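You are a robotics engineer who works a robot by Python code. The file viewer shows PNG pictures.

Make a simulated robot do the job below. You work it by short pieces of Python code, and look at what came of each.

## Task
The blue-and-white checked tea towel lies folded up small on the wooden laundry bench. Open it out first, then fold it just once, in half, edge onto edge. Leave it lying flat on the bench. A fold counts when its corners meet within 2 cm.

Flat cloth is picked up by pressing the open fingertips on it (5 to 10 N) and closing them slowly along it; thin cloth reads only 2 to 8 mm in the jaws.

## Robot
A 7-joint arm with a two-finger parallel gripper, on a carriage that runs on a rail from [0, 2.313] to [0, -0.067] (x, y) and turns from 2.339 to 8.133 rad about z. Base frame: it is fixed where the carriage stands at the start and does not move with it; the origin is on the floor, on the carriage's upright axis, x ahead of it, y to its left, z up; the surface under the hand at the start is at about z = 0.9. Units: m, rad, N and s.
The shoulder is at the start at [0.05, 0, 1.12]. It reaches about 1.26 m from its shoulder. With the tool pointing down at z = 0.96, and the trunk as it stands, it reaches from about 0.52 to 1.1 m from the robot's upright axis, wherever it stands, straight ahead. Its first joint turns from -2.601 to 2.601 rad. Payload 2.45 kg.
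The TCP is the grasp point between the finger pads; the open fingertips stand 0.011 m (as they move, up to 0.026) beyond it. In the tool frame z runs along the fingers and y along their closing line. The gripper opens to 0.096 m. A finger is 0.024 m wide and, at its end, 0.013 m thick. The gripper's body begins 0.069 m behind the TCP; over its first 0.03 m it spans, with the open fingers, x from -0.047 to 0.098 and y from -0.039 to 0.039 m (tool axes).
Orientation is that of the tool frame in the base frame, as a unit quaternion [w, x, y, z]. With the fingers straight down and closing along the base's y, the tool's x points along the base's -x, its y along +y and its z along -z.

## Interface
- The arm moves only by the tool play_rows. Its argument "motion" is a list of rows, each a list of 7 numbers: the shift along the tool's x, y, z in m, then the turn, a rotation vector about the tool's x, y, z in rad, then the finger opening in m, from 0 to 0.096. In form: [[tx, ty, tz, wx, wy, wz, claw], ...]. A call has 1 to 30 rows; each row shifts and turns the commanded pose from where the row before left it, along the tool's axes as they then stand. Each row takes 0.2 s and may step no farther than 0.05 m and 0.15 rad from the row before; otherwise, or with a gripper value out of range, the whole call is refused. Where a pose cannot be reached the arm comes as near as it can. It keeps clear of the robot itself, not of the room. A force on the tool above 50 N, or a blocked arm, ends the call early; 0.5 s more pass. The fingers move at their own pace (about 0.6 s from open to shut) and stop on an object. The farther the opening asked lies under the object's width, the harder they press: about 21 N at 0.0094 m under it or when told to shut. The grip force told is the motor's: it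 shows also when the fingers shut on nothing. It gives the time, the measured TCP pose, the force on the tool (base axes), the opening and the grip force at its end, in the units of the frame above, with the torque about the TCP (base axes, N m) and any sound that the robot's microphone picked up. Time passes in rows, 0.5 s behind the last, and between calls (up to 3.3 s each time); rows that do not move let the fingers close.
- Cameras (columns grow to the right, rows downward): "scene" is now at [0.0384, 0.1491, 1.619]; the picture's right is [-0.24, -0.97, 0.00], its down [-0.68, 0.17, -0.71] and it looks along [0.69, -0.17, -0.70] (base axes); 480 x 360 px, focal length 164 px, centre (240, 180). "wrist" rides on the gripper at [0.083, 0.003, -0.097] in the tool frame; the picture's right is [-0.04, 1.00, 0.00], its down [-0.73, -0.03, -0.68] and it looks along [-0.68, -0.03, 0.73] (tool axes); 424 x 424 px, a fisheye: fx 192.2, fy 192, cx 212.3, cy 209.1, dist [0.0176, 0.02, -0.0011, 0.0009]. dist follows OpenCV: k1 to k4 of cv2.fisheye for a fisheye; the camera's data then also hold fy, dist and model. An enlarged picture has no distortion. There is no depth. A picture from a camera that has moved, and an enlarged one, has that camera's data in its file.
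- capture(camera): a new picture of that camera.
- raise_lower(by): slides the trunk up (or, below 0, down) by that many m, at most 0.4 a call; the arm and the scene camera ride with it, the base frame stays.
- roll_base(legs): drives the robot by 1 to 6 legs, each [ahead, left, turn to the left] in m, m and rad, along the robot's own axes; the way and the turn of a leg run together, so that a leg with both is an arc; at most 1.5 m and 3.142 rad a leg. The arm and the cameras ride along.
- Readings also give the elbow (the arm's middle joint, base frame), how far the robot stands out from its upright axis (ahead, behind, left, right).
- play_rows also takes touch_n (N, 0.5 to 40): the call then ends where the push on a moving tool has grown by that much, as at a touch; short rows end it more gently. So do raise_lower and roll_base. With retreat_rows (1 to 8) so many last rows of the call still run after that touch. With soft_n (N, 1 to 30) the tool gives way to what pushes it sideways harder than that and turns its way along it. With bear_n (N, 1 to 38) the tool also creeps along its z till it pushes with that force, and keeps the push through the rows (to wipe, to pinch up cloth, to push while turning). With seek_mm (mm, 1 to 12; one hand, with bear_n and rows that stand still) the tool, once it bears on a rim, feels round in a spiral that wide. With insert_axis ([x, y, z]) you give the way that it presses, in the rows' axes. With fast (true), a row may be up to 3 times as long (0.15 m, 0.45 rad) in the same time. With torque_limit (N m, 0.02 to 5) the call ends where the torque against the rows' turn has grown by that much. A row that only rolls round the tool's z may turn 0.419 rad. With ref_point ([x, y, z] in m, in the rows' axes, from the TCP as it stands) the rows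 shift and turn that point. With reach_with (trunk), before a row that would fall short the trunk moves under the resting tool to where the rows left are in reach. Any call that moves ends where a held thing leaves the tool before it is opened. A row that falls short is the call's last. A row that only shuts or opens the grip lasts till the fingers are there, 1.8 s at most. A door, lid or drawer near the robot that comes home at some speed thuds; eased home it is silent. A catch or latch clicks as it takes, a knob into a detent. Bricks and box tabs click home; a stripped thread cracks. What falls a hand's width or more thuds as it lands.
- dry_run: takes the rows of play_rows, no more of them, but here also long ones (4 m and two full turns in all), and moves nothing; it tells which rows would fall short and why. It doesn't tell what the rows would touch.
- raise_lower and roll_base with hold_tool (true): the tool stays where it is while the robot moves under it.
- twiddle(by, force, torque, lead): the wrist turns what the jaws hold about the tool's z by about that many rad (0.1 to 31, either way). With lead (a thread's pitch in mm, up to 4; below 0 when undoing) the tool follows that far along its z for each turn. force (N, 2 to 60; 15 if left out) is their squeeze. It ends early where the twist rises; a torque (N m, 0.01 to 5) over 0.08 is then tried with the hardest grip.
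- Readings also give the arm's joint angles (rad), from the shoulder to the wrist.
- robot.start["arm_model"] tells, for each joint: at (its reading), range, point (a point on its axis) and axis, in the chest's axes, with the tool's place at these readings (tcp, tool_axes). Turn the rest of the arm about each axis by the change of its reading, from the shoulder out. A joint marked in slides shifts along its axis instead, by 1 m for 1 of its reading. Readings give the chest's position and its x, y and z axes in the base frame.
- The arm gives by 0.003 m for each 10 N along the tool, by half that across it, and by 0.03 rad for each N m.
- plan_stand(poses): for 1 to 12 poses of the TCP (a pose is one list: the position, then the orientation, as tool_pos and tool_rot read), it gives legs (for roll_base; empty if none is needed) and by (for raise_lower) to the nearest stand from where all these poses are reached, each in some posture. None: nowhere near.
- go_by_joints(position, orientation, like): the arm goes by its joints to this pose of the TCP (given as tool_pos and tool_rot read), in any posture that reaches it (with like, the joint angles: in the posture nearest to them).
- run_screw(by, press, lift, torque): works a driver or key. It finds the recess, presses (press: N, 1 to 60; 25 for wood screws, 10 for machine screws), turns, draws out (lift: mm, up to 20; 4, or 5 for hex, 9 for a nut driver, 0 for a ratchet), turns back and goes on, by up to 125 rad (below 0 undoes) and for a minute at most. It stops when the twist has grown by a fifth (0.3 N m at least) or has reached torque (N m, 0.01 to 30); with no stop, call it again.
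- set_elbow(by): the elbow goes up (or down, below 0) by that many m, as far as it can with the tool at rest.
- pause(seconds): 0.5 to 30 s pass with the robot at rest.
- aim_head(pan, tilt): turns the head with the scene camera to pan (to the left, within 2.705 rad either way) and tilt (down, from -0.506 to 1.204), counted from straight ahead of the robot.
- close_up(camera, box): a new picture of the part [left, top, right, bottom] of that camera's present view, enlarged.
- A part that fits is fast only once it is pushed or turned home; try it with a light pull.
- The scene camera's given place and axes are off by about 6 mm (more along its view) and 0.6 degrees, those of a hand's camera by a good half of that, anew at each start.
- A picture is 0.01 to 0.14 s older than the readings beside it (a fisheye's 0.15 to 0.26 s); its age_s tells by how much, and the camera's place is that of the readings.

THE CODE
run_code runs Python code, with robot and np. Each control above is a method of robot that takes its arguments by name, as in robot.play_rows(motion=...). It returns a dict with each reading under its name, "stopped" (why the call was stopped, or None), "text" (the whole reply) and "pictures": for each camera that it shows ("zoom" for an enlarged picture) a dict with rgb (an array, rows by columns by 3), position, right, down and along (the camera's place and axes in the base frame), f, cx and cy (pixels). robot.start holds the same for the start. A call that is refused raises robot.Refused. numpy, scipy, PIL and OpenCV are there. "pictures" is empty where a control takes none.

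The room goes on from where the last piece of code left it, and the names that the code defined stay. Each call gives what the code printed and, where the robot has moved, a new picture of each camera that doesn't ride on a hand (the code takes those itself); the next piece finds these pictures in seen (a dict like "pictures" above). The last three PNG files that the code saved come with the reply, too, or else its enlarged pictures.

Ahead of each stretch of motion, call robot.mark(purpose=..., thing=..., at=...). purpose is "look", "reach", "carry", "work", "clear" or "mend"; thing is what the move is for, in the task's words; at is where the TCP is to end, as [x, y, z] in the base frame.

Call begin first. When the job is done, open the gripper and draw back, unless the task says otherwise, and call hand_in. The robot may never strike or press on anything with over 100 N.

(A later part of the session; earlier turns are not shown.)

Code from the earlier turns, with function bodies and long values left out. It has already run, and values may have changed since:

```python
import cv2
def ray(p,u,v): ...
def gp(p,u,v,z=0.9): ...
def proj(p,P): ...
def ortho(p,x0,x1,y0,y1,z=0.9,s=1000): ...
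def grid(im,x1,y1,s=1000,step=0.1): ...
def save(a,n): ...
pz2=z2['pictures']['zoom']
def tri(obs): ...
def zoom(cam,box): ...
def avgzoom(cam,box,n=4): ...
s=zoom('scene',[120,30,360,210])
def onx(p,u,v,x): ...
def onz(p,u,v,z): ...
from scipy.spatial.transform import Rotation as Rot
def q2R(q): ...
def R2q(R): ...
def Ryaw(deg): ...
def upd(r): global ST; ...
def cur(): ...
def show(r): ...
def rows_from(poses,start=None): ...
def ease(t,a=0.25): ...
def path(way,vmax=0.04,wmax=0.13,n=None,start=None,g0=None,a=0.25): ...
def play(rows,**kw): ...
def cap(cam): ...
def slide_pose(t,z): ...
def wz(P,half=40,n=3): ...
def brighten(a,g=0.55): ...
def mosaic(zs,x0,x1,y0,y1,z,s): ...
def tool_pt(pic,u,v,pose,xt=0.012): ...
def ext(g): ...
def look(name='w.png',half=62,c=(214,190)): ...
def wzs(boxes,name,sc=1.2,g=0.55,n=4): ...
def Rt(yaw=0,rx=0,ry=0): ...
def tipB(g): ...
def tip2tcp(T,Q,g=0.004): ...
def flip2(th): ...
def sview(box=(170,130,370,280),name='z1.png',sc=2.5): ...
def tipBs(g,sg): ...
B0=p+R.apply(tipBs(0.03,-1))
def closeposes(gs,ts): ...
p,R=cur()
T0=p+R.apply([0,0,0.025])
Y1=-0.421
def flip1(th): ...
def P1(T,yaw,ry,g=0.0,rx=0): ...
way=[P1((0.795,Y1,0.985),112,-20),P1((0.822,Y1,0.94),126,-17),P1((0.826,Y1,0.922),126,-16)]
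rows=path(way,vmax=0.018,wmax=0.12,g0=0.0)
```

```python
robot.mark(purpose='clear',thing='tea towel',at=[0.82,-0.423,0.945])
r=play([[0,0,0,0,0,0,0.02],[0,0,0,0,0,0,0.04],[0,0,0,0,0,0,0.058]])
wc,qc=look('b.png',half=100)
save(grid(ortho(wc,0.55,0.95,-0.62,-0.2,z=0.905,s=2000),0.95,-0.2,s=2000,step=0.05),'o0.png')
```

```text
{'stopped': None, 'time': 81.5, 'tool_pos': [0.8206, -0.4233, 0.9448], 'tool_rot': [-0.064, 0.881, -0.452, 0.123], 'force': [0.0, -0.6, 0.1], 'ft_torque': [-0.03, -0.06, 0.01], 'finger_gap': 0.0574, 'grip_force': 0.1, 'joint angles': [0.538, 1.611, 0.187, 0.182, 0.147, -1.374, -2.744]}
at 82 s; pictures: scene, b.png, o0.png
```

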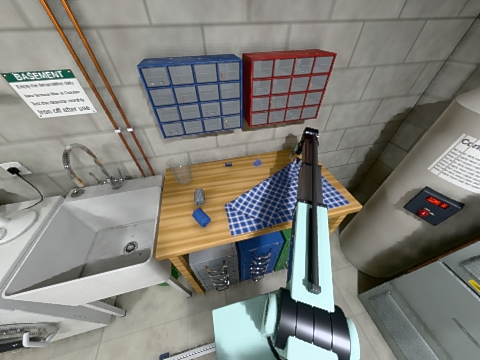

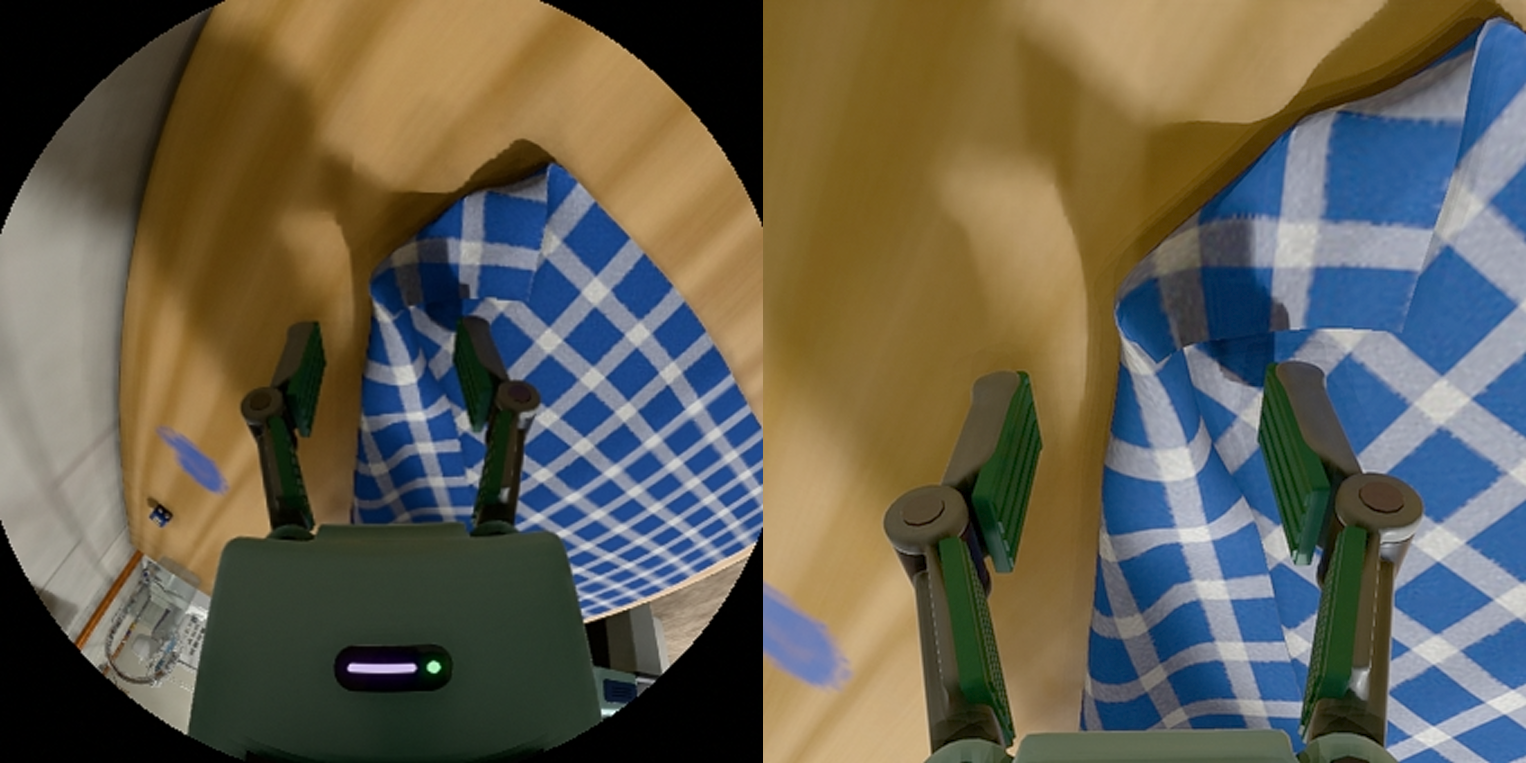

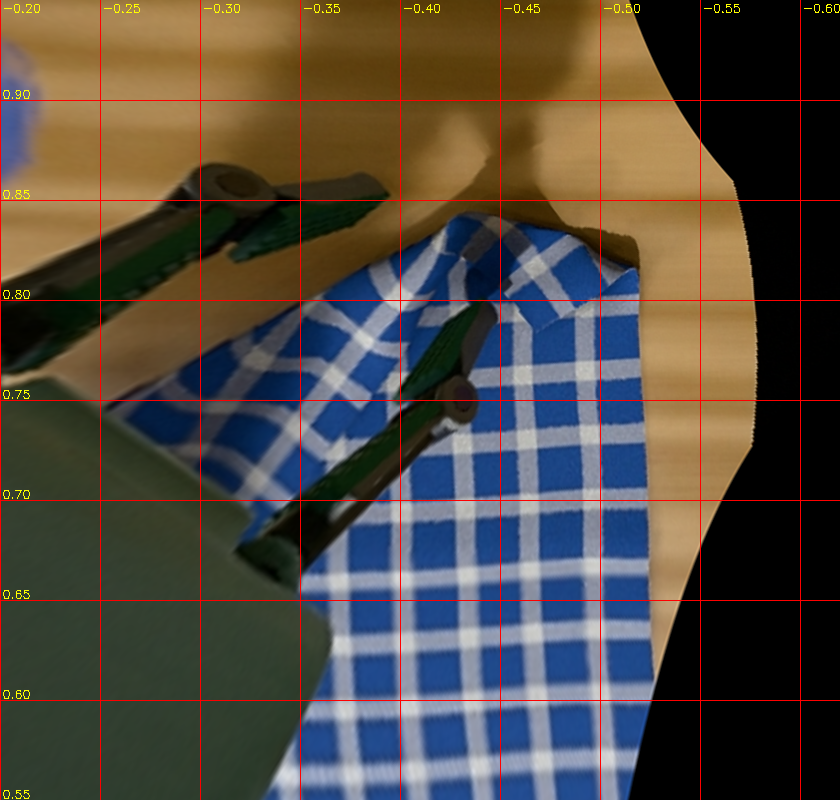

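```python
p,R=cur()
robot.mark(purpose='reach',thing='left corner of the top layer',at=[0.445,-0.075,0.928])
way=[((0.80,-0.423,0.985),Rt(118,0,-18),0.055),((0.66,-0.39,1.02),Rt(40,0,-10),0.048),((0.53,-0.34,1.0),Rt(-35,0,0),0.042)]
rows=path(way,vmax=0.045,wmax=0.148,a=0.15)
print(len(rows),robot.dry_run(motion=rows)['text'])
r=play(rows)
wd=cap('wrist')
sq=sview()
r=upd(robot.roll_base(legs=[[0,0.26,0]]));print(r['text'])
wc,qc=look('b.png',half=100)
save(grid(ortho(wc,0.36,0.95,-0.5,0.4,z=0.903,s=1400),0.95,0.4,s=1400,step=0.05),'o0.png')
```

```text
23 every row is in reach
{'stopped': None, 'time': 86.6, 'tool_pos': [0.5295, -0.3397, 0.9998], 'tool_rot': [0.003, 0.301, 0.953, -0.002], 'force': [0.1, 0.3, 0.0], 'ft_torque': [-0.01, -0.01, 0.01], 'finger_gap': 0.043, 'grip_force': 0.0, 'joint angles': [0.614, 1.733, 0.07, 0.065, -0.003, -1.728, -0.003]}
time: 88.6
tool_pos: [0.5293, -0.0784, 1.0]
tool_rot: [0.002, 0.299, 0.954, -0.003]
force: [-0.2, -0.2, -0.4]
ft_torque: [-0.03, -0.04, 0.0]
finger_gap: 0.043
grip_force: 0.0
joint angles: [0.614, 1.733, 0.07, 0.065, -0.005, -1.728, -0.003]
elbow: [0.4488, -0.02, 1.2007]
trunk travel left (down, up): [-0.625, 0.085]
robot x, y, heading: [-0.0028, 0.2578, -0.0]
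stands out: [0.581, 0.267, 2.264, 0.537]
chest position: [0.0002, 0.2582, 1.1199]
chest axes: [[1.0, 0.0017, 0.0], [-0.0017, 1.0, -0.0002], [0.0, 0.0002, 1.0]]
head pan, tilt: [-0.244, 0.775]
at 89 s; pictures: scene, z1.png, b.png, o0.png
```

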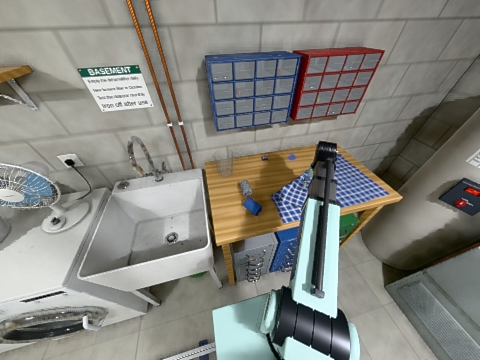

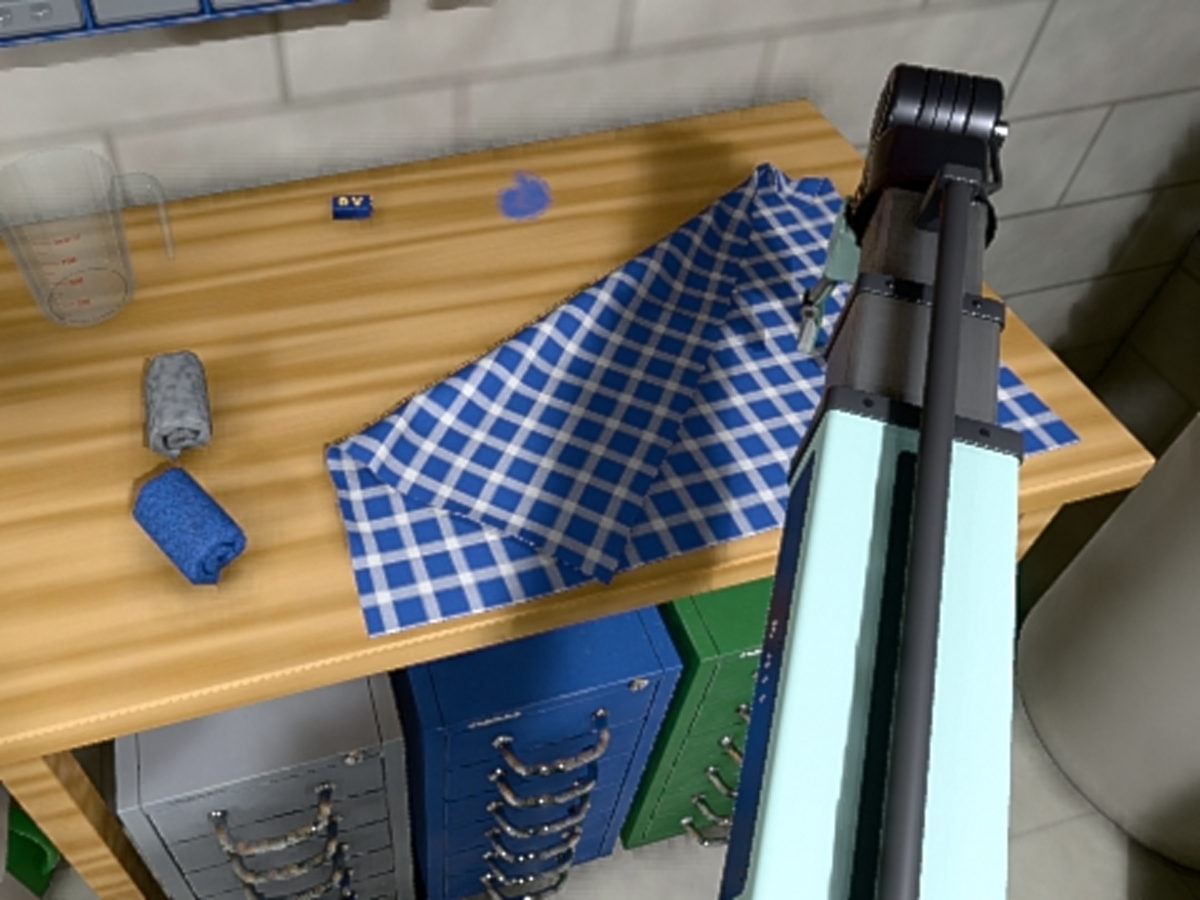

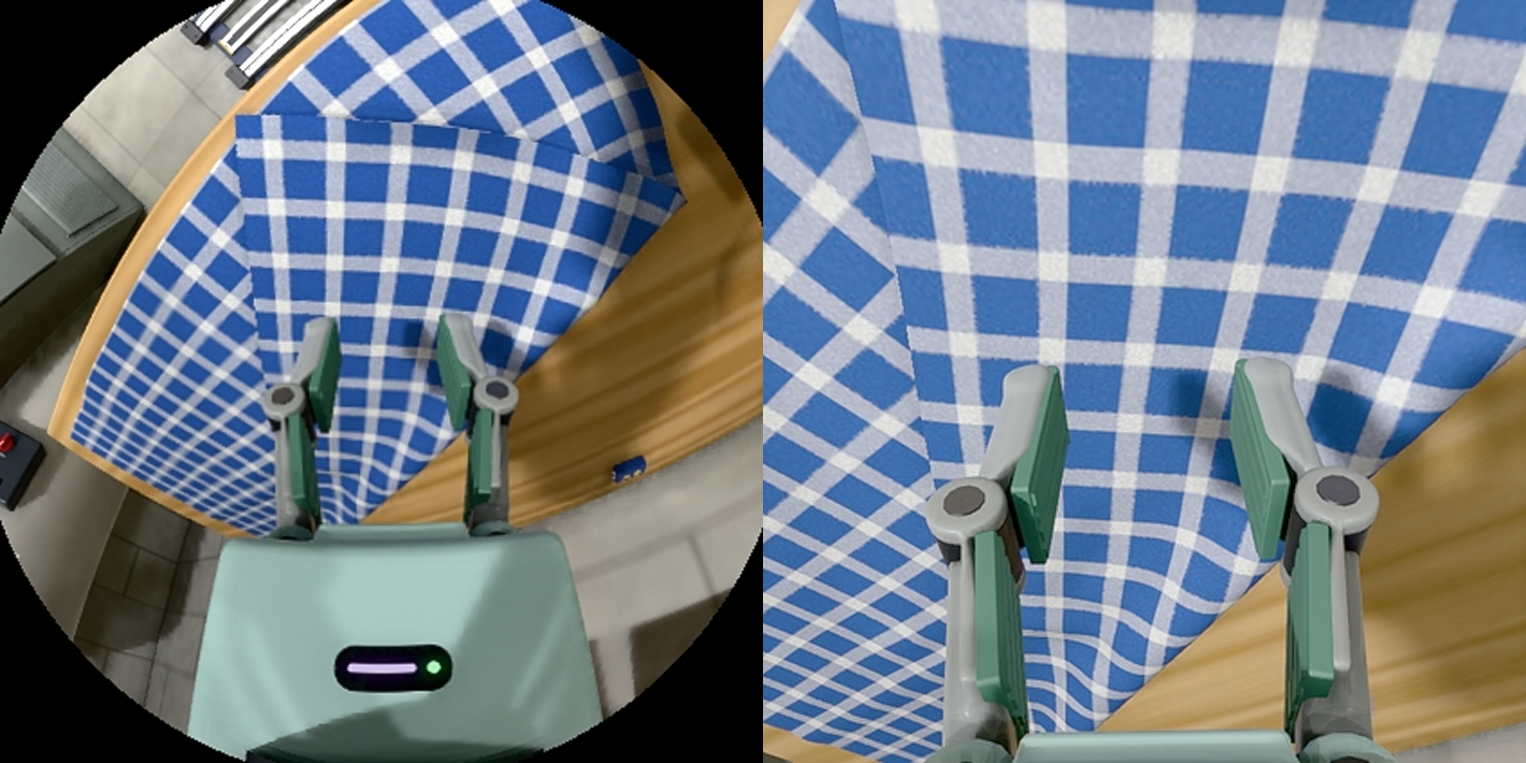

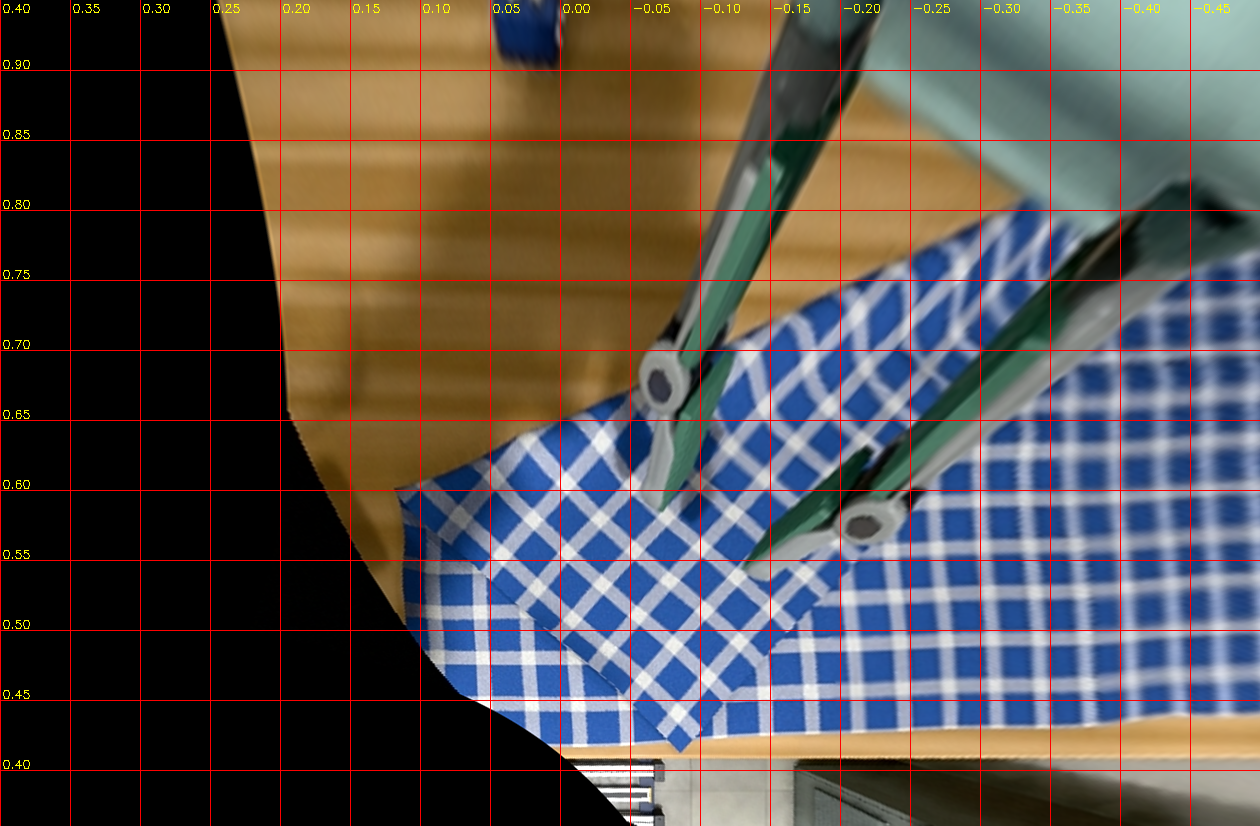

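```python
def fixw(p):
    q=dict(p);R=cur()[1];q['position']=p['position']+R.apply([0.005,-0.003,0]);return q
def Rl(yaw,tx=0,ty=0):  # yaw, then tilt about the tool's own x and y (deg)
    return Ryaw(yaw)*Rot.from_euler('x',tx,degrees=True)*Rot.from_euler('y',ty,degrees=True)
robot.mark(purpose='reach',thing='left corner of the top layer',at=[0.449,-0.099,0.928])
rows=path([((0.465,-0.096,0.96),Rl(-41),0.042),((0.449,-0.099,0.937),Rl(-42),0.042)],vmax=0.025)
print(robot.dry_run(motion=rows)['text'])
r=play(rows)
wc,qc=look('a.png',half=50)
# jug
for b in ([200,130,260,190],):
    q=zoom('scene',b);save(cv2.resize(q['rgb'],None,fx=2,fy=2),'z1.png')
```

```text
every row is in reach
{'stopped': None, 'time': 90.6, 'tool_pos': [0.4495, -0.0989, 0.9372], 'tool_rot': [-0.003, 0.358, 0.934, -0.002], 'force': [0.5, -0.3, 0.7], 'ft_torque': [0.02, 0.03, -0.01], 'finger_gap': 0.043, 'grip_force': 0.2, 'joint angles': [0.731, 1.634, 0.042, 0.037, -0.005, -1.635, 0.003]}
at 91 s; pictures: scene, a.png, z1.png
```

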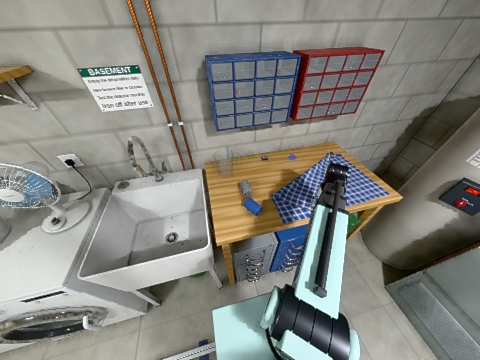

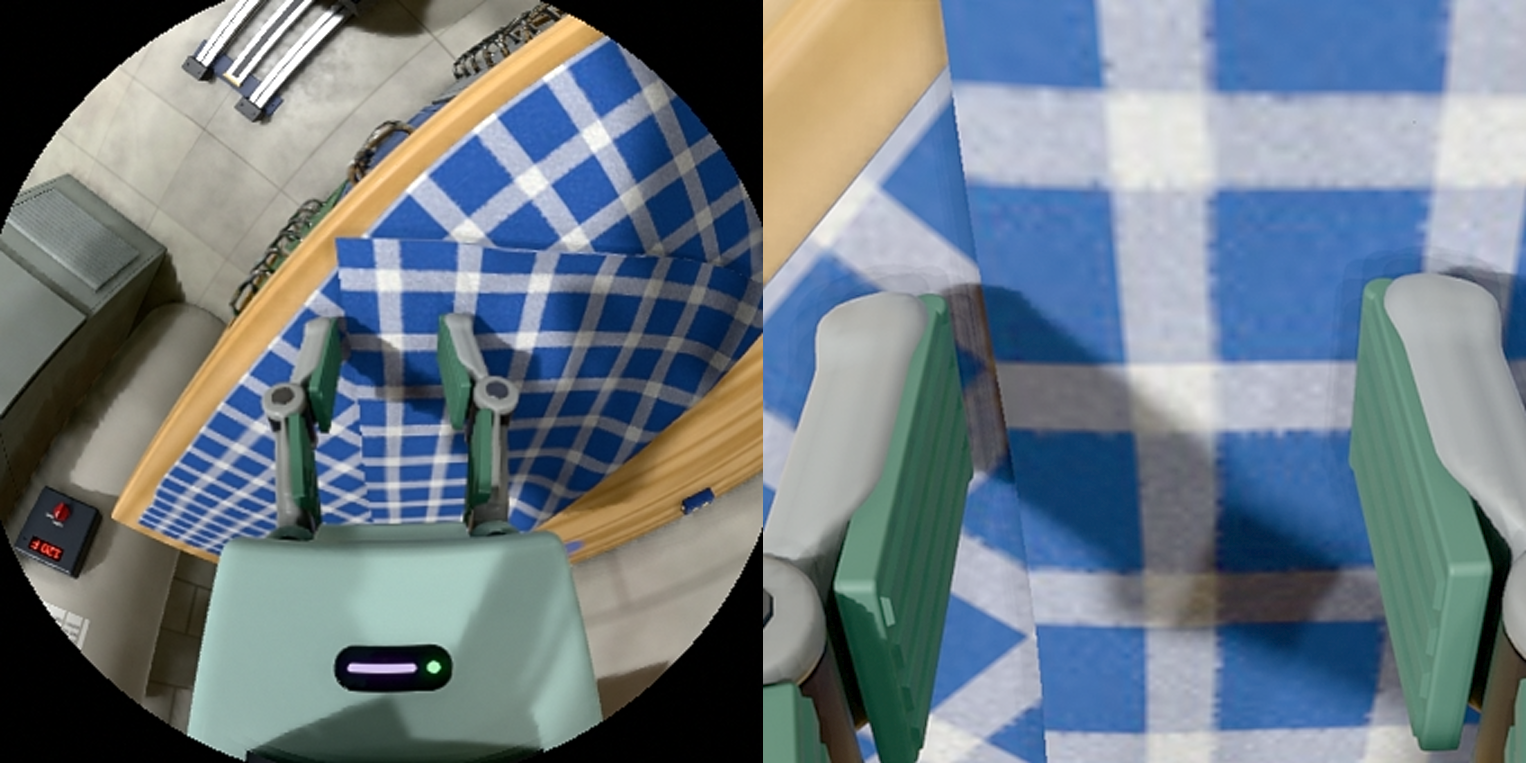

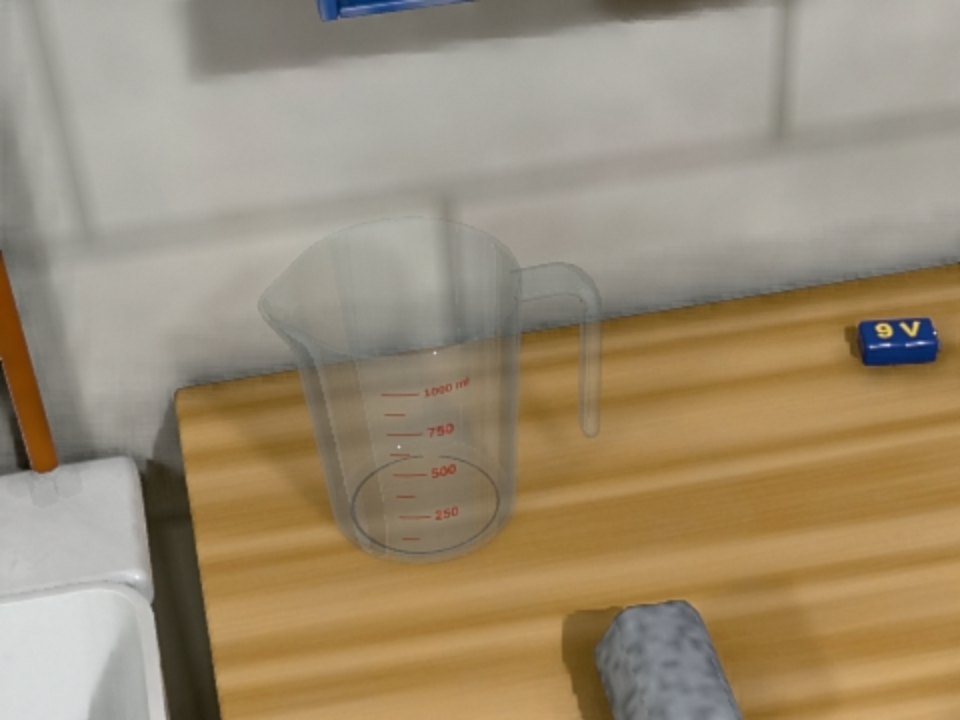

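```python
print('handle',tri([(q,592/2,435/2),(s,170/2.5/ (1),262/2.5)]) if False else '')
print('jug handle low',tri([(q,592/2,435/2),(pz2,105,119)]),'top',tri([(q,590/2,275/2),(pz2,98,92)]),'base',gp(q,425/2,503/2))
def plough(yaw,sg,steps,bear=1.5,final=False):
    """sg: side (tool y) of the pinning finger; steps: (gap, deg by which the sweeping finger is tipped up)"""
    poses=[]
    for g,t in steps:
        Q=Rl(yaw,sg*t);poses.append((B0-Q.apply(tipBs(g,sg)),Q,g))
    rows=rows_from(poses)
    if final: rows+=[[0,0,0,0,0,0,0.0]]*2
    return play(rows,bear_n=bear)
r=play([[0,0,0.002,0,0,0,0.042]]*8,touch_n=1.5)
p,R=cur();B0=p+R.apply(tipBs(0.042,1))
robot.mark(purpose='work',thing='left corner of the top layer',at=[0.462,-0.084,0.928])
r=plough(-42,1,[(0.042,0),(0.042,0),(0.038,0),(0.034,1.5),(0.030,3.2),(0.026,4.4),(0.022,4.9),(0.022,4.9)])
wc,qc=look('a.png',half=50)
```

```text
handle 
jug handle low (array([0.83256708, 0.21664993, 0.94490319]), [np.float64(0.0025035295550029616), np.float64(0.002503529555002886)]) top (array([0.82995657, 0.21753983, 1.04648456]), [np.float64(0.0008171636555720791), np.float64(0.0008171636555721383)]) base [0.84673556 0.30761297 0.9       ]
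{'stopped': "stopped in row 7: the force on the tool changed by as much as was asked; the commanded pose now lies on the row's line, as far along as the tool got", 'time': 92.5, 'tool_pos': [0.4488, -0.0984, 0.927], 'tool_rot': [-0.003, 0.358, 0.934, -0.001], 'force': [-1.1, -0.7, 1.0], 'ft_torque': [0.02, -0.01, -0.02], 'finger_gap': 0.043, 'grip_force': 0.1, 'joint angles': [0.733, 1.616, 0.042, 0.037, -0.003, -1.618, 0.002]}
{'stopped': None, 'time': 94.3, 'tool_pos': [0.4573, -0.0905, 0.9292], 'tool_rot': [-0.015, 0.358, 0.933, -0.038], 'force': [-0.9, 0.2, 3.0], 'ft_torque': [0.02, -0.01, 0.0], 'finger_gap': 0.0219, 'grip_force': 0.2, 'joint angles': [0.681, 1.618, 0.042, 0.037, -0.08, -1.621, 0.051]}
at 94 s; pictures: scene, a.png
```

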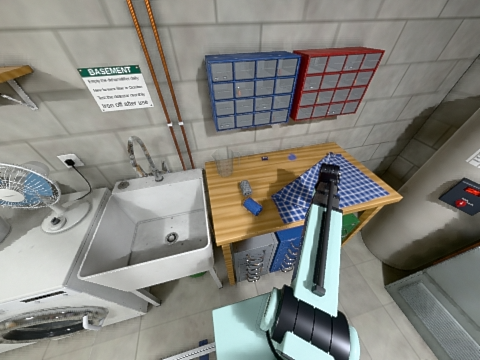

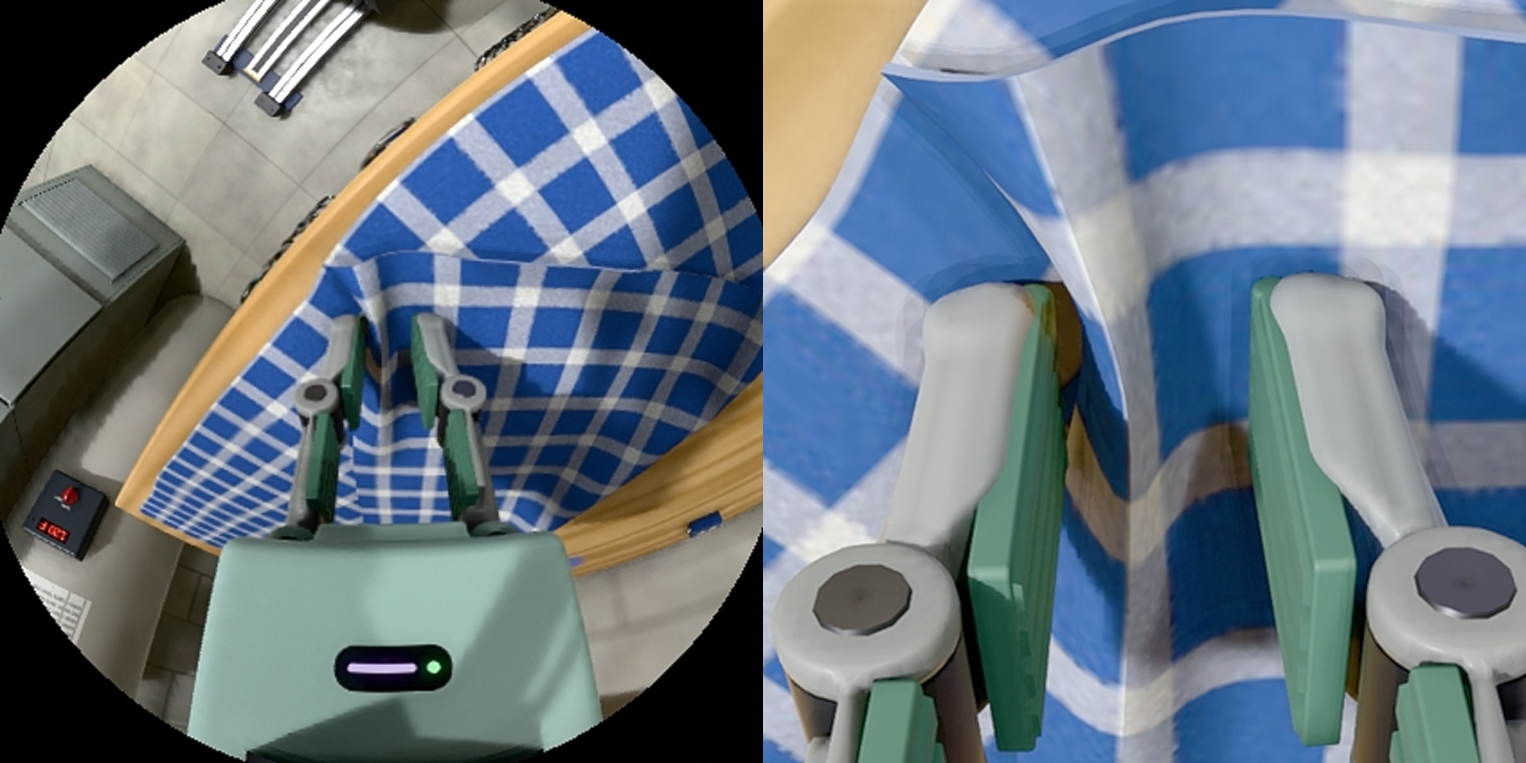

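```python
r=plough(-42,1,[(0.018,5.5),(0.014,6.3),(0.010,7.2),(0.006,8)],final=True)
p,R=cur();T0=p+R.apply([0,0,0.025]);print(T0)
T1=np.array([0.822,0.095])
def flip3(th):
    k=(1-np.cos(th))/2
    T=np.r_[T0[:2]+(T1-T0[:2])*k,0.906+0.135*np.sin(th)]
    yaw=-42-28*k
    ry=np.interp(th,[0,1.2,2.2,np.pi],[0,-6,-19,-17])
    Q=Rot.from_euler('y',ry,degrees=True)*Rl(yaw,8*max(0,1-th/1.0))
    return (tip2tcp(T,Q),Q,0.0)
way=[flip3(t) for t in np.linspace(0.25,2.6,8)]
rows=path(way,vmax=0.022,g0=0.0)
print(len(rows),robot.dry_run(motion=rows_from([flip3(t) for t in np.linspace(0.25,3.05,20)]))['text'])
print([ (flip3(t)[0]-flip3(t)[1].apply([0,0,0.217])).round(3) for t in (2.0,2.3,2.6,3.05)])
robot.mark(purpose='work',thing='tea towel (open the second fold)',at=[float(v) for v in flip3(3.03)[0]])
r=play(rows)
wc,qc=look('b.png',half=100);sq=sview((220,120,420,270))
```

```text
{'stopped': None, 'time': 96.2, 'tool_pos': [0.4629, -0.0823, 0.9281], 'tool_rot': [-0.021, 0.358, 0.931, -0.067], 'force': [-0.5, -0.4, 1.4], 'ft_torque': [-0.02, 0.01, -0.01], 'finger_gap': 0.0024, 'grip_force': 20.8, 'joint angles': [0.637, 1.614, 0.04, 0.037, -0.14, -1.618, 0.093]}
[ 0.46072283 -0.08504335  0.90334654]
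28 every row is in reach
[array([0.648, 0.042, 1.261]), array([0.684, 0.065, 1.236]), array([0.721, 0.082, 1.206]), array([0.75 , 0.095, 1.15 ])]
{'stopped': None, 'time': 102.1, 'tool_pos': [0.788, 0.0821, 0.999], 'tool_rot': [0.131, 0.552, 0.819, 0.088], 'force': [-0.5, -0.1, -0.6], 'ft_torque': [-0.02, 0.03, -0.03], 'finger_gap': 0.0024, 'grip_force': 20.8, 'joint angles': [0.26, 1.693, 0.122, 0.117, 0.08, -1.386, 0.925]}
at 102 s; pictures: scene, b.png, z1.png
```

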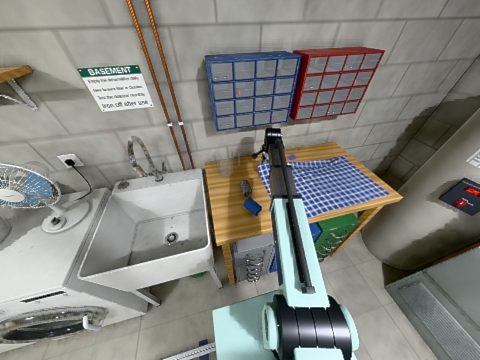

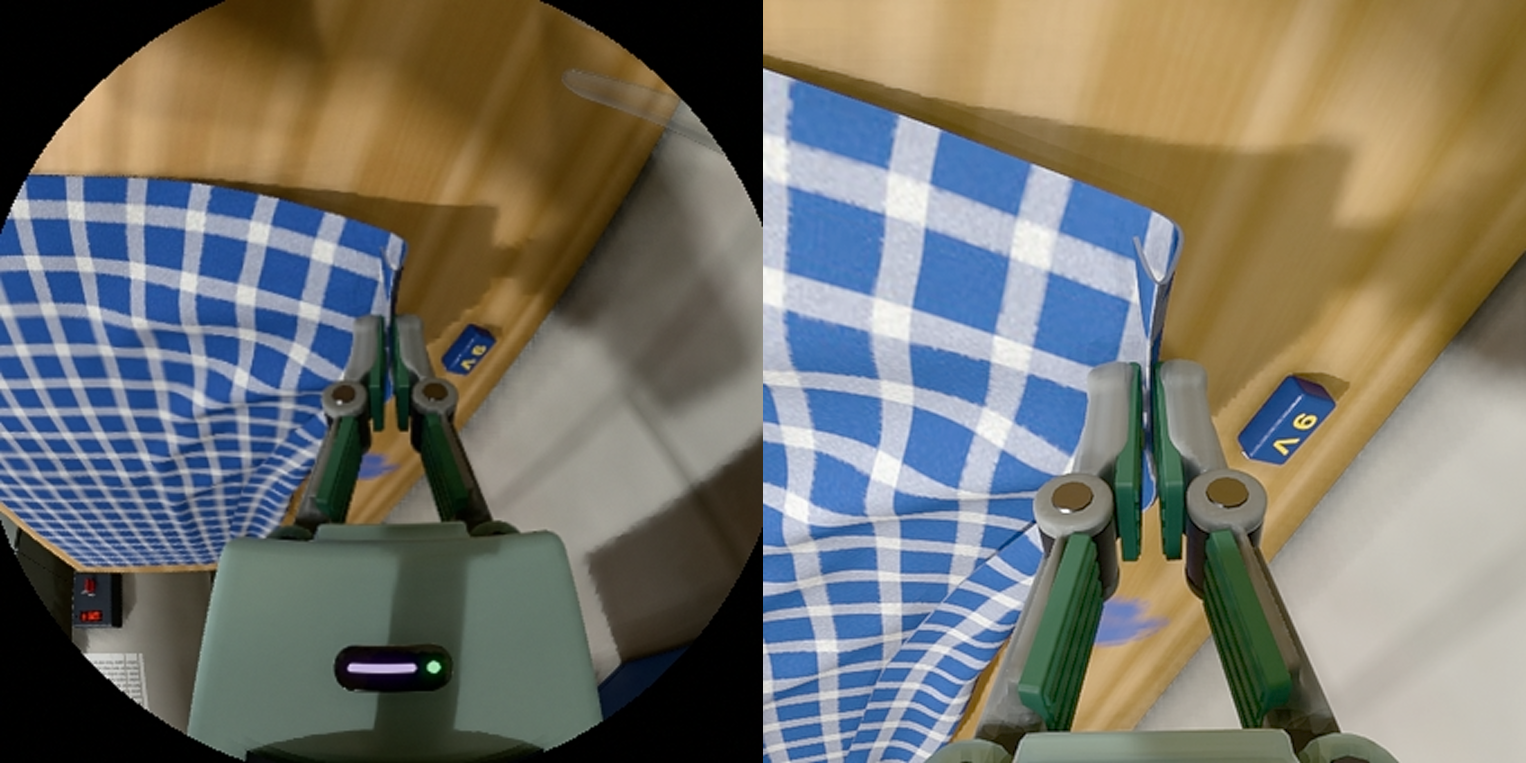

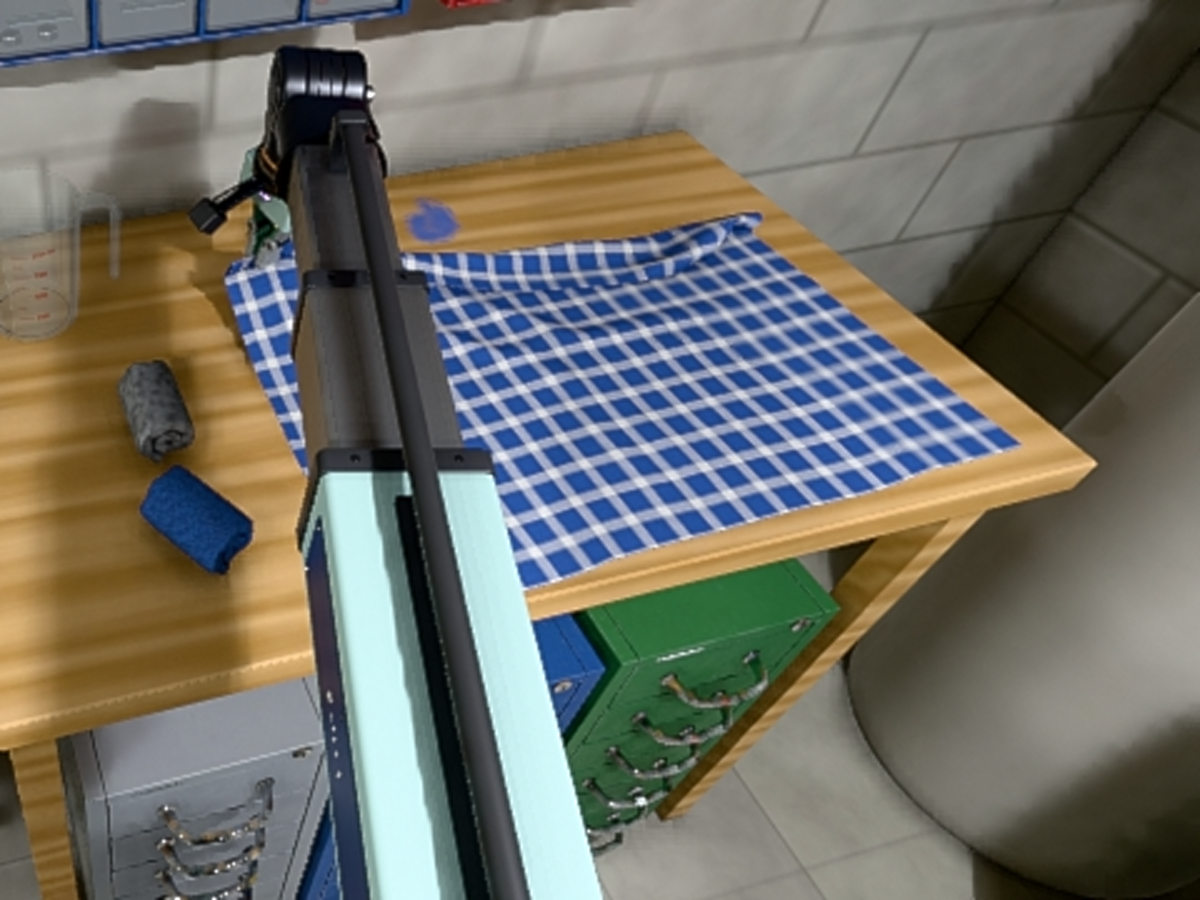

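```python
way=[P1((0.818,0.096,0.945),-76,-18),P1((0.826,0.102,0.918),-82,-17)]
rows=path(way,vmax=0.015,wmax=0.1,g0=0.0)
r=play(rows)
wc,qc=look('a.png',half=100)
robot.mark(purpose='clear',thing='tea towel',at=[0.82,0.102,0.945])
r=play([[0,0,0,0,0,0,0.02],[0,0,-0.001,0,0,0,0.04],[0,0,-0.001,0,0,0,0.055]])
wc,qc=look('b.png',half=100);sq=sview((220,120,420,270))
```

```text
{'stopped': None, 'time': 104.1, 'tool_pos': [0.818, 0.1022, 0.9419], 'tool_rot': [0.11, 0.65, 0.746, 0.096], 'force': [-1.0, -0.2, -0.4], 'ft_torque': [-0.04, -0.02, 0.02], 'finger_gap': 0.0024, 'grip_force': 20.8, 'joint angles': [0.223, 1.613, 0.134, 0.131, 0.066, -1.328, 1.204]}
{'stopped': None, 'time': 105.5, 'tool_pos': [0.8179, 0.1007, 0.9451], 'tool_rot': [0.11, 0.65, 0.746, 0.096], 'force': [-0.2, 0.2, -0.7], 'ft_torque': [-0.01, -0.03, 0.04], 'finger_gap': 0.0549, 'grip_force': 0.1, 'joint angles': [0.223, 1.614, 0.134, 0.131, 0.066, -1.328, 1.204]}
at 106 s; pictures: scene, a.png, b.png, z1.png
```

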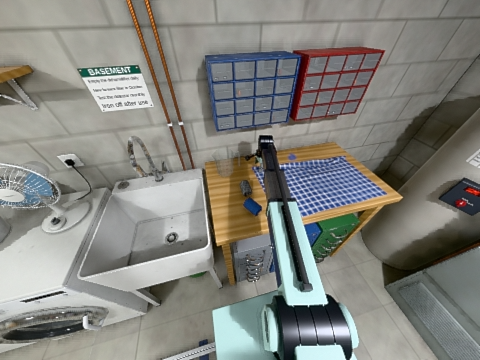

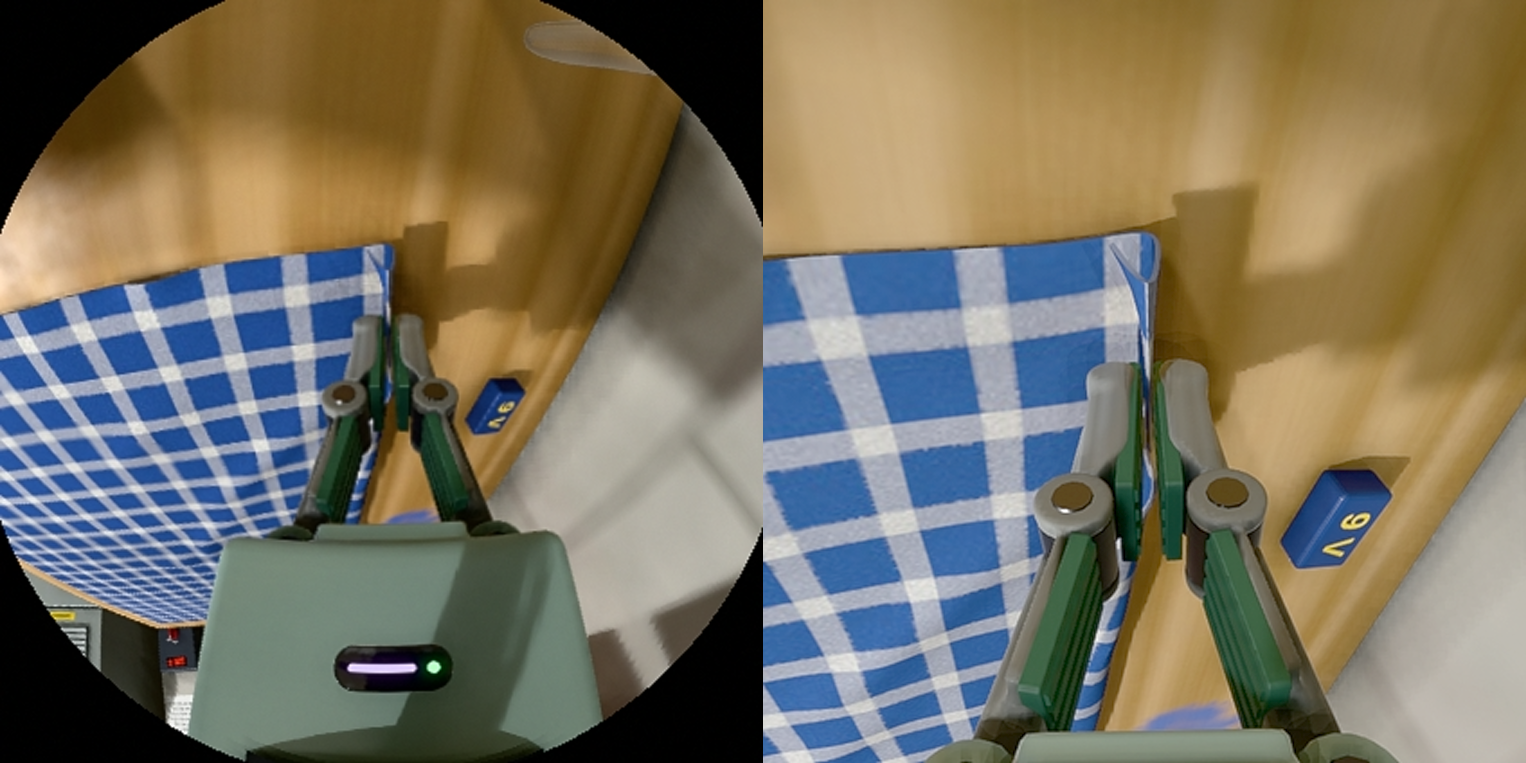

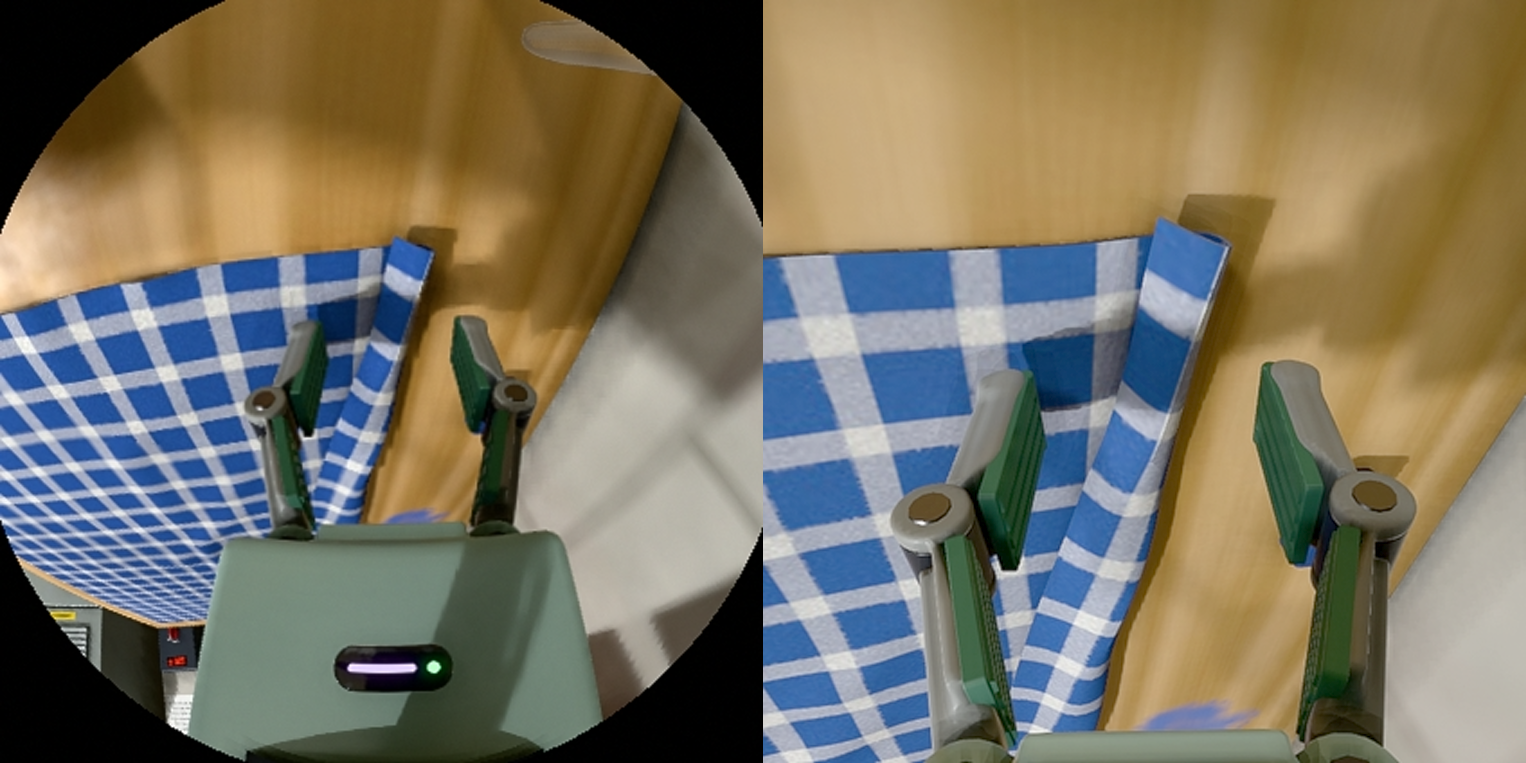

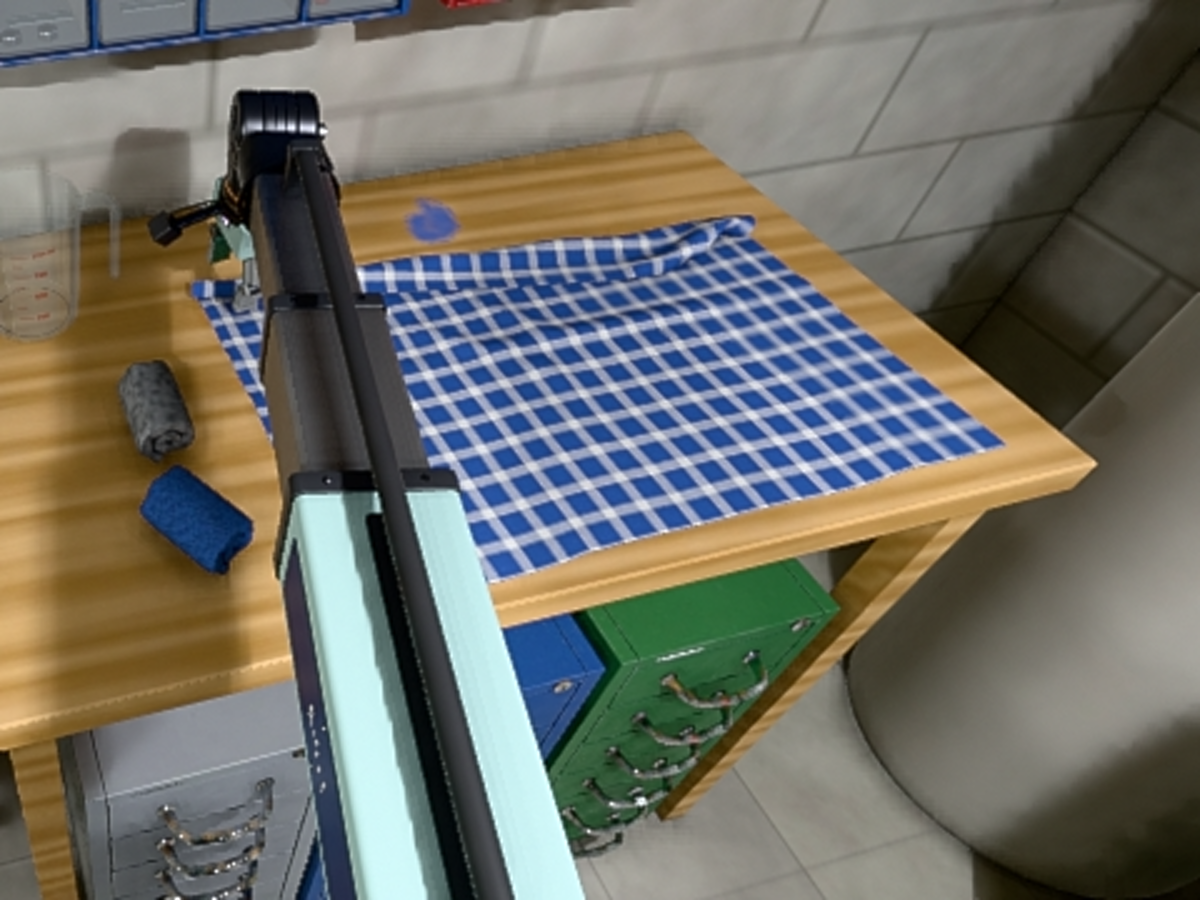

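```python
wf=fixw(wc)
save(grid(ortho(wf,0.6,1.0,-0.55,0.2,z=0.91,s=1800),1.0,0.2,s=1800,step=0.05),'o0.png')
sq2=avgzoom('scene',[270,140,360,200],4)
save(cv2.resize(sq2['rgb'],None,fx=3,fy=3,interpolation=cv2.INTER_CUBIC),'z1.png')
save(grid(ortho(sq,0.35,1.05,-0.65,0.3,z=0.905,s=1400),1.05,0.3,s=1400,step=0.05),'o1.png')
```

```text
at 106 s; pictures: o0.png, z1.png, o1.png
```

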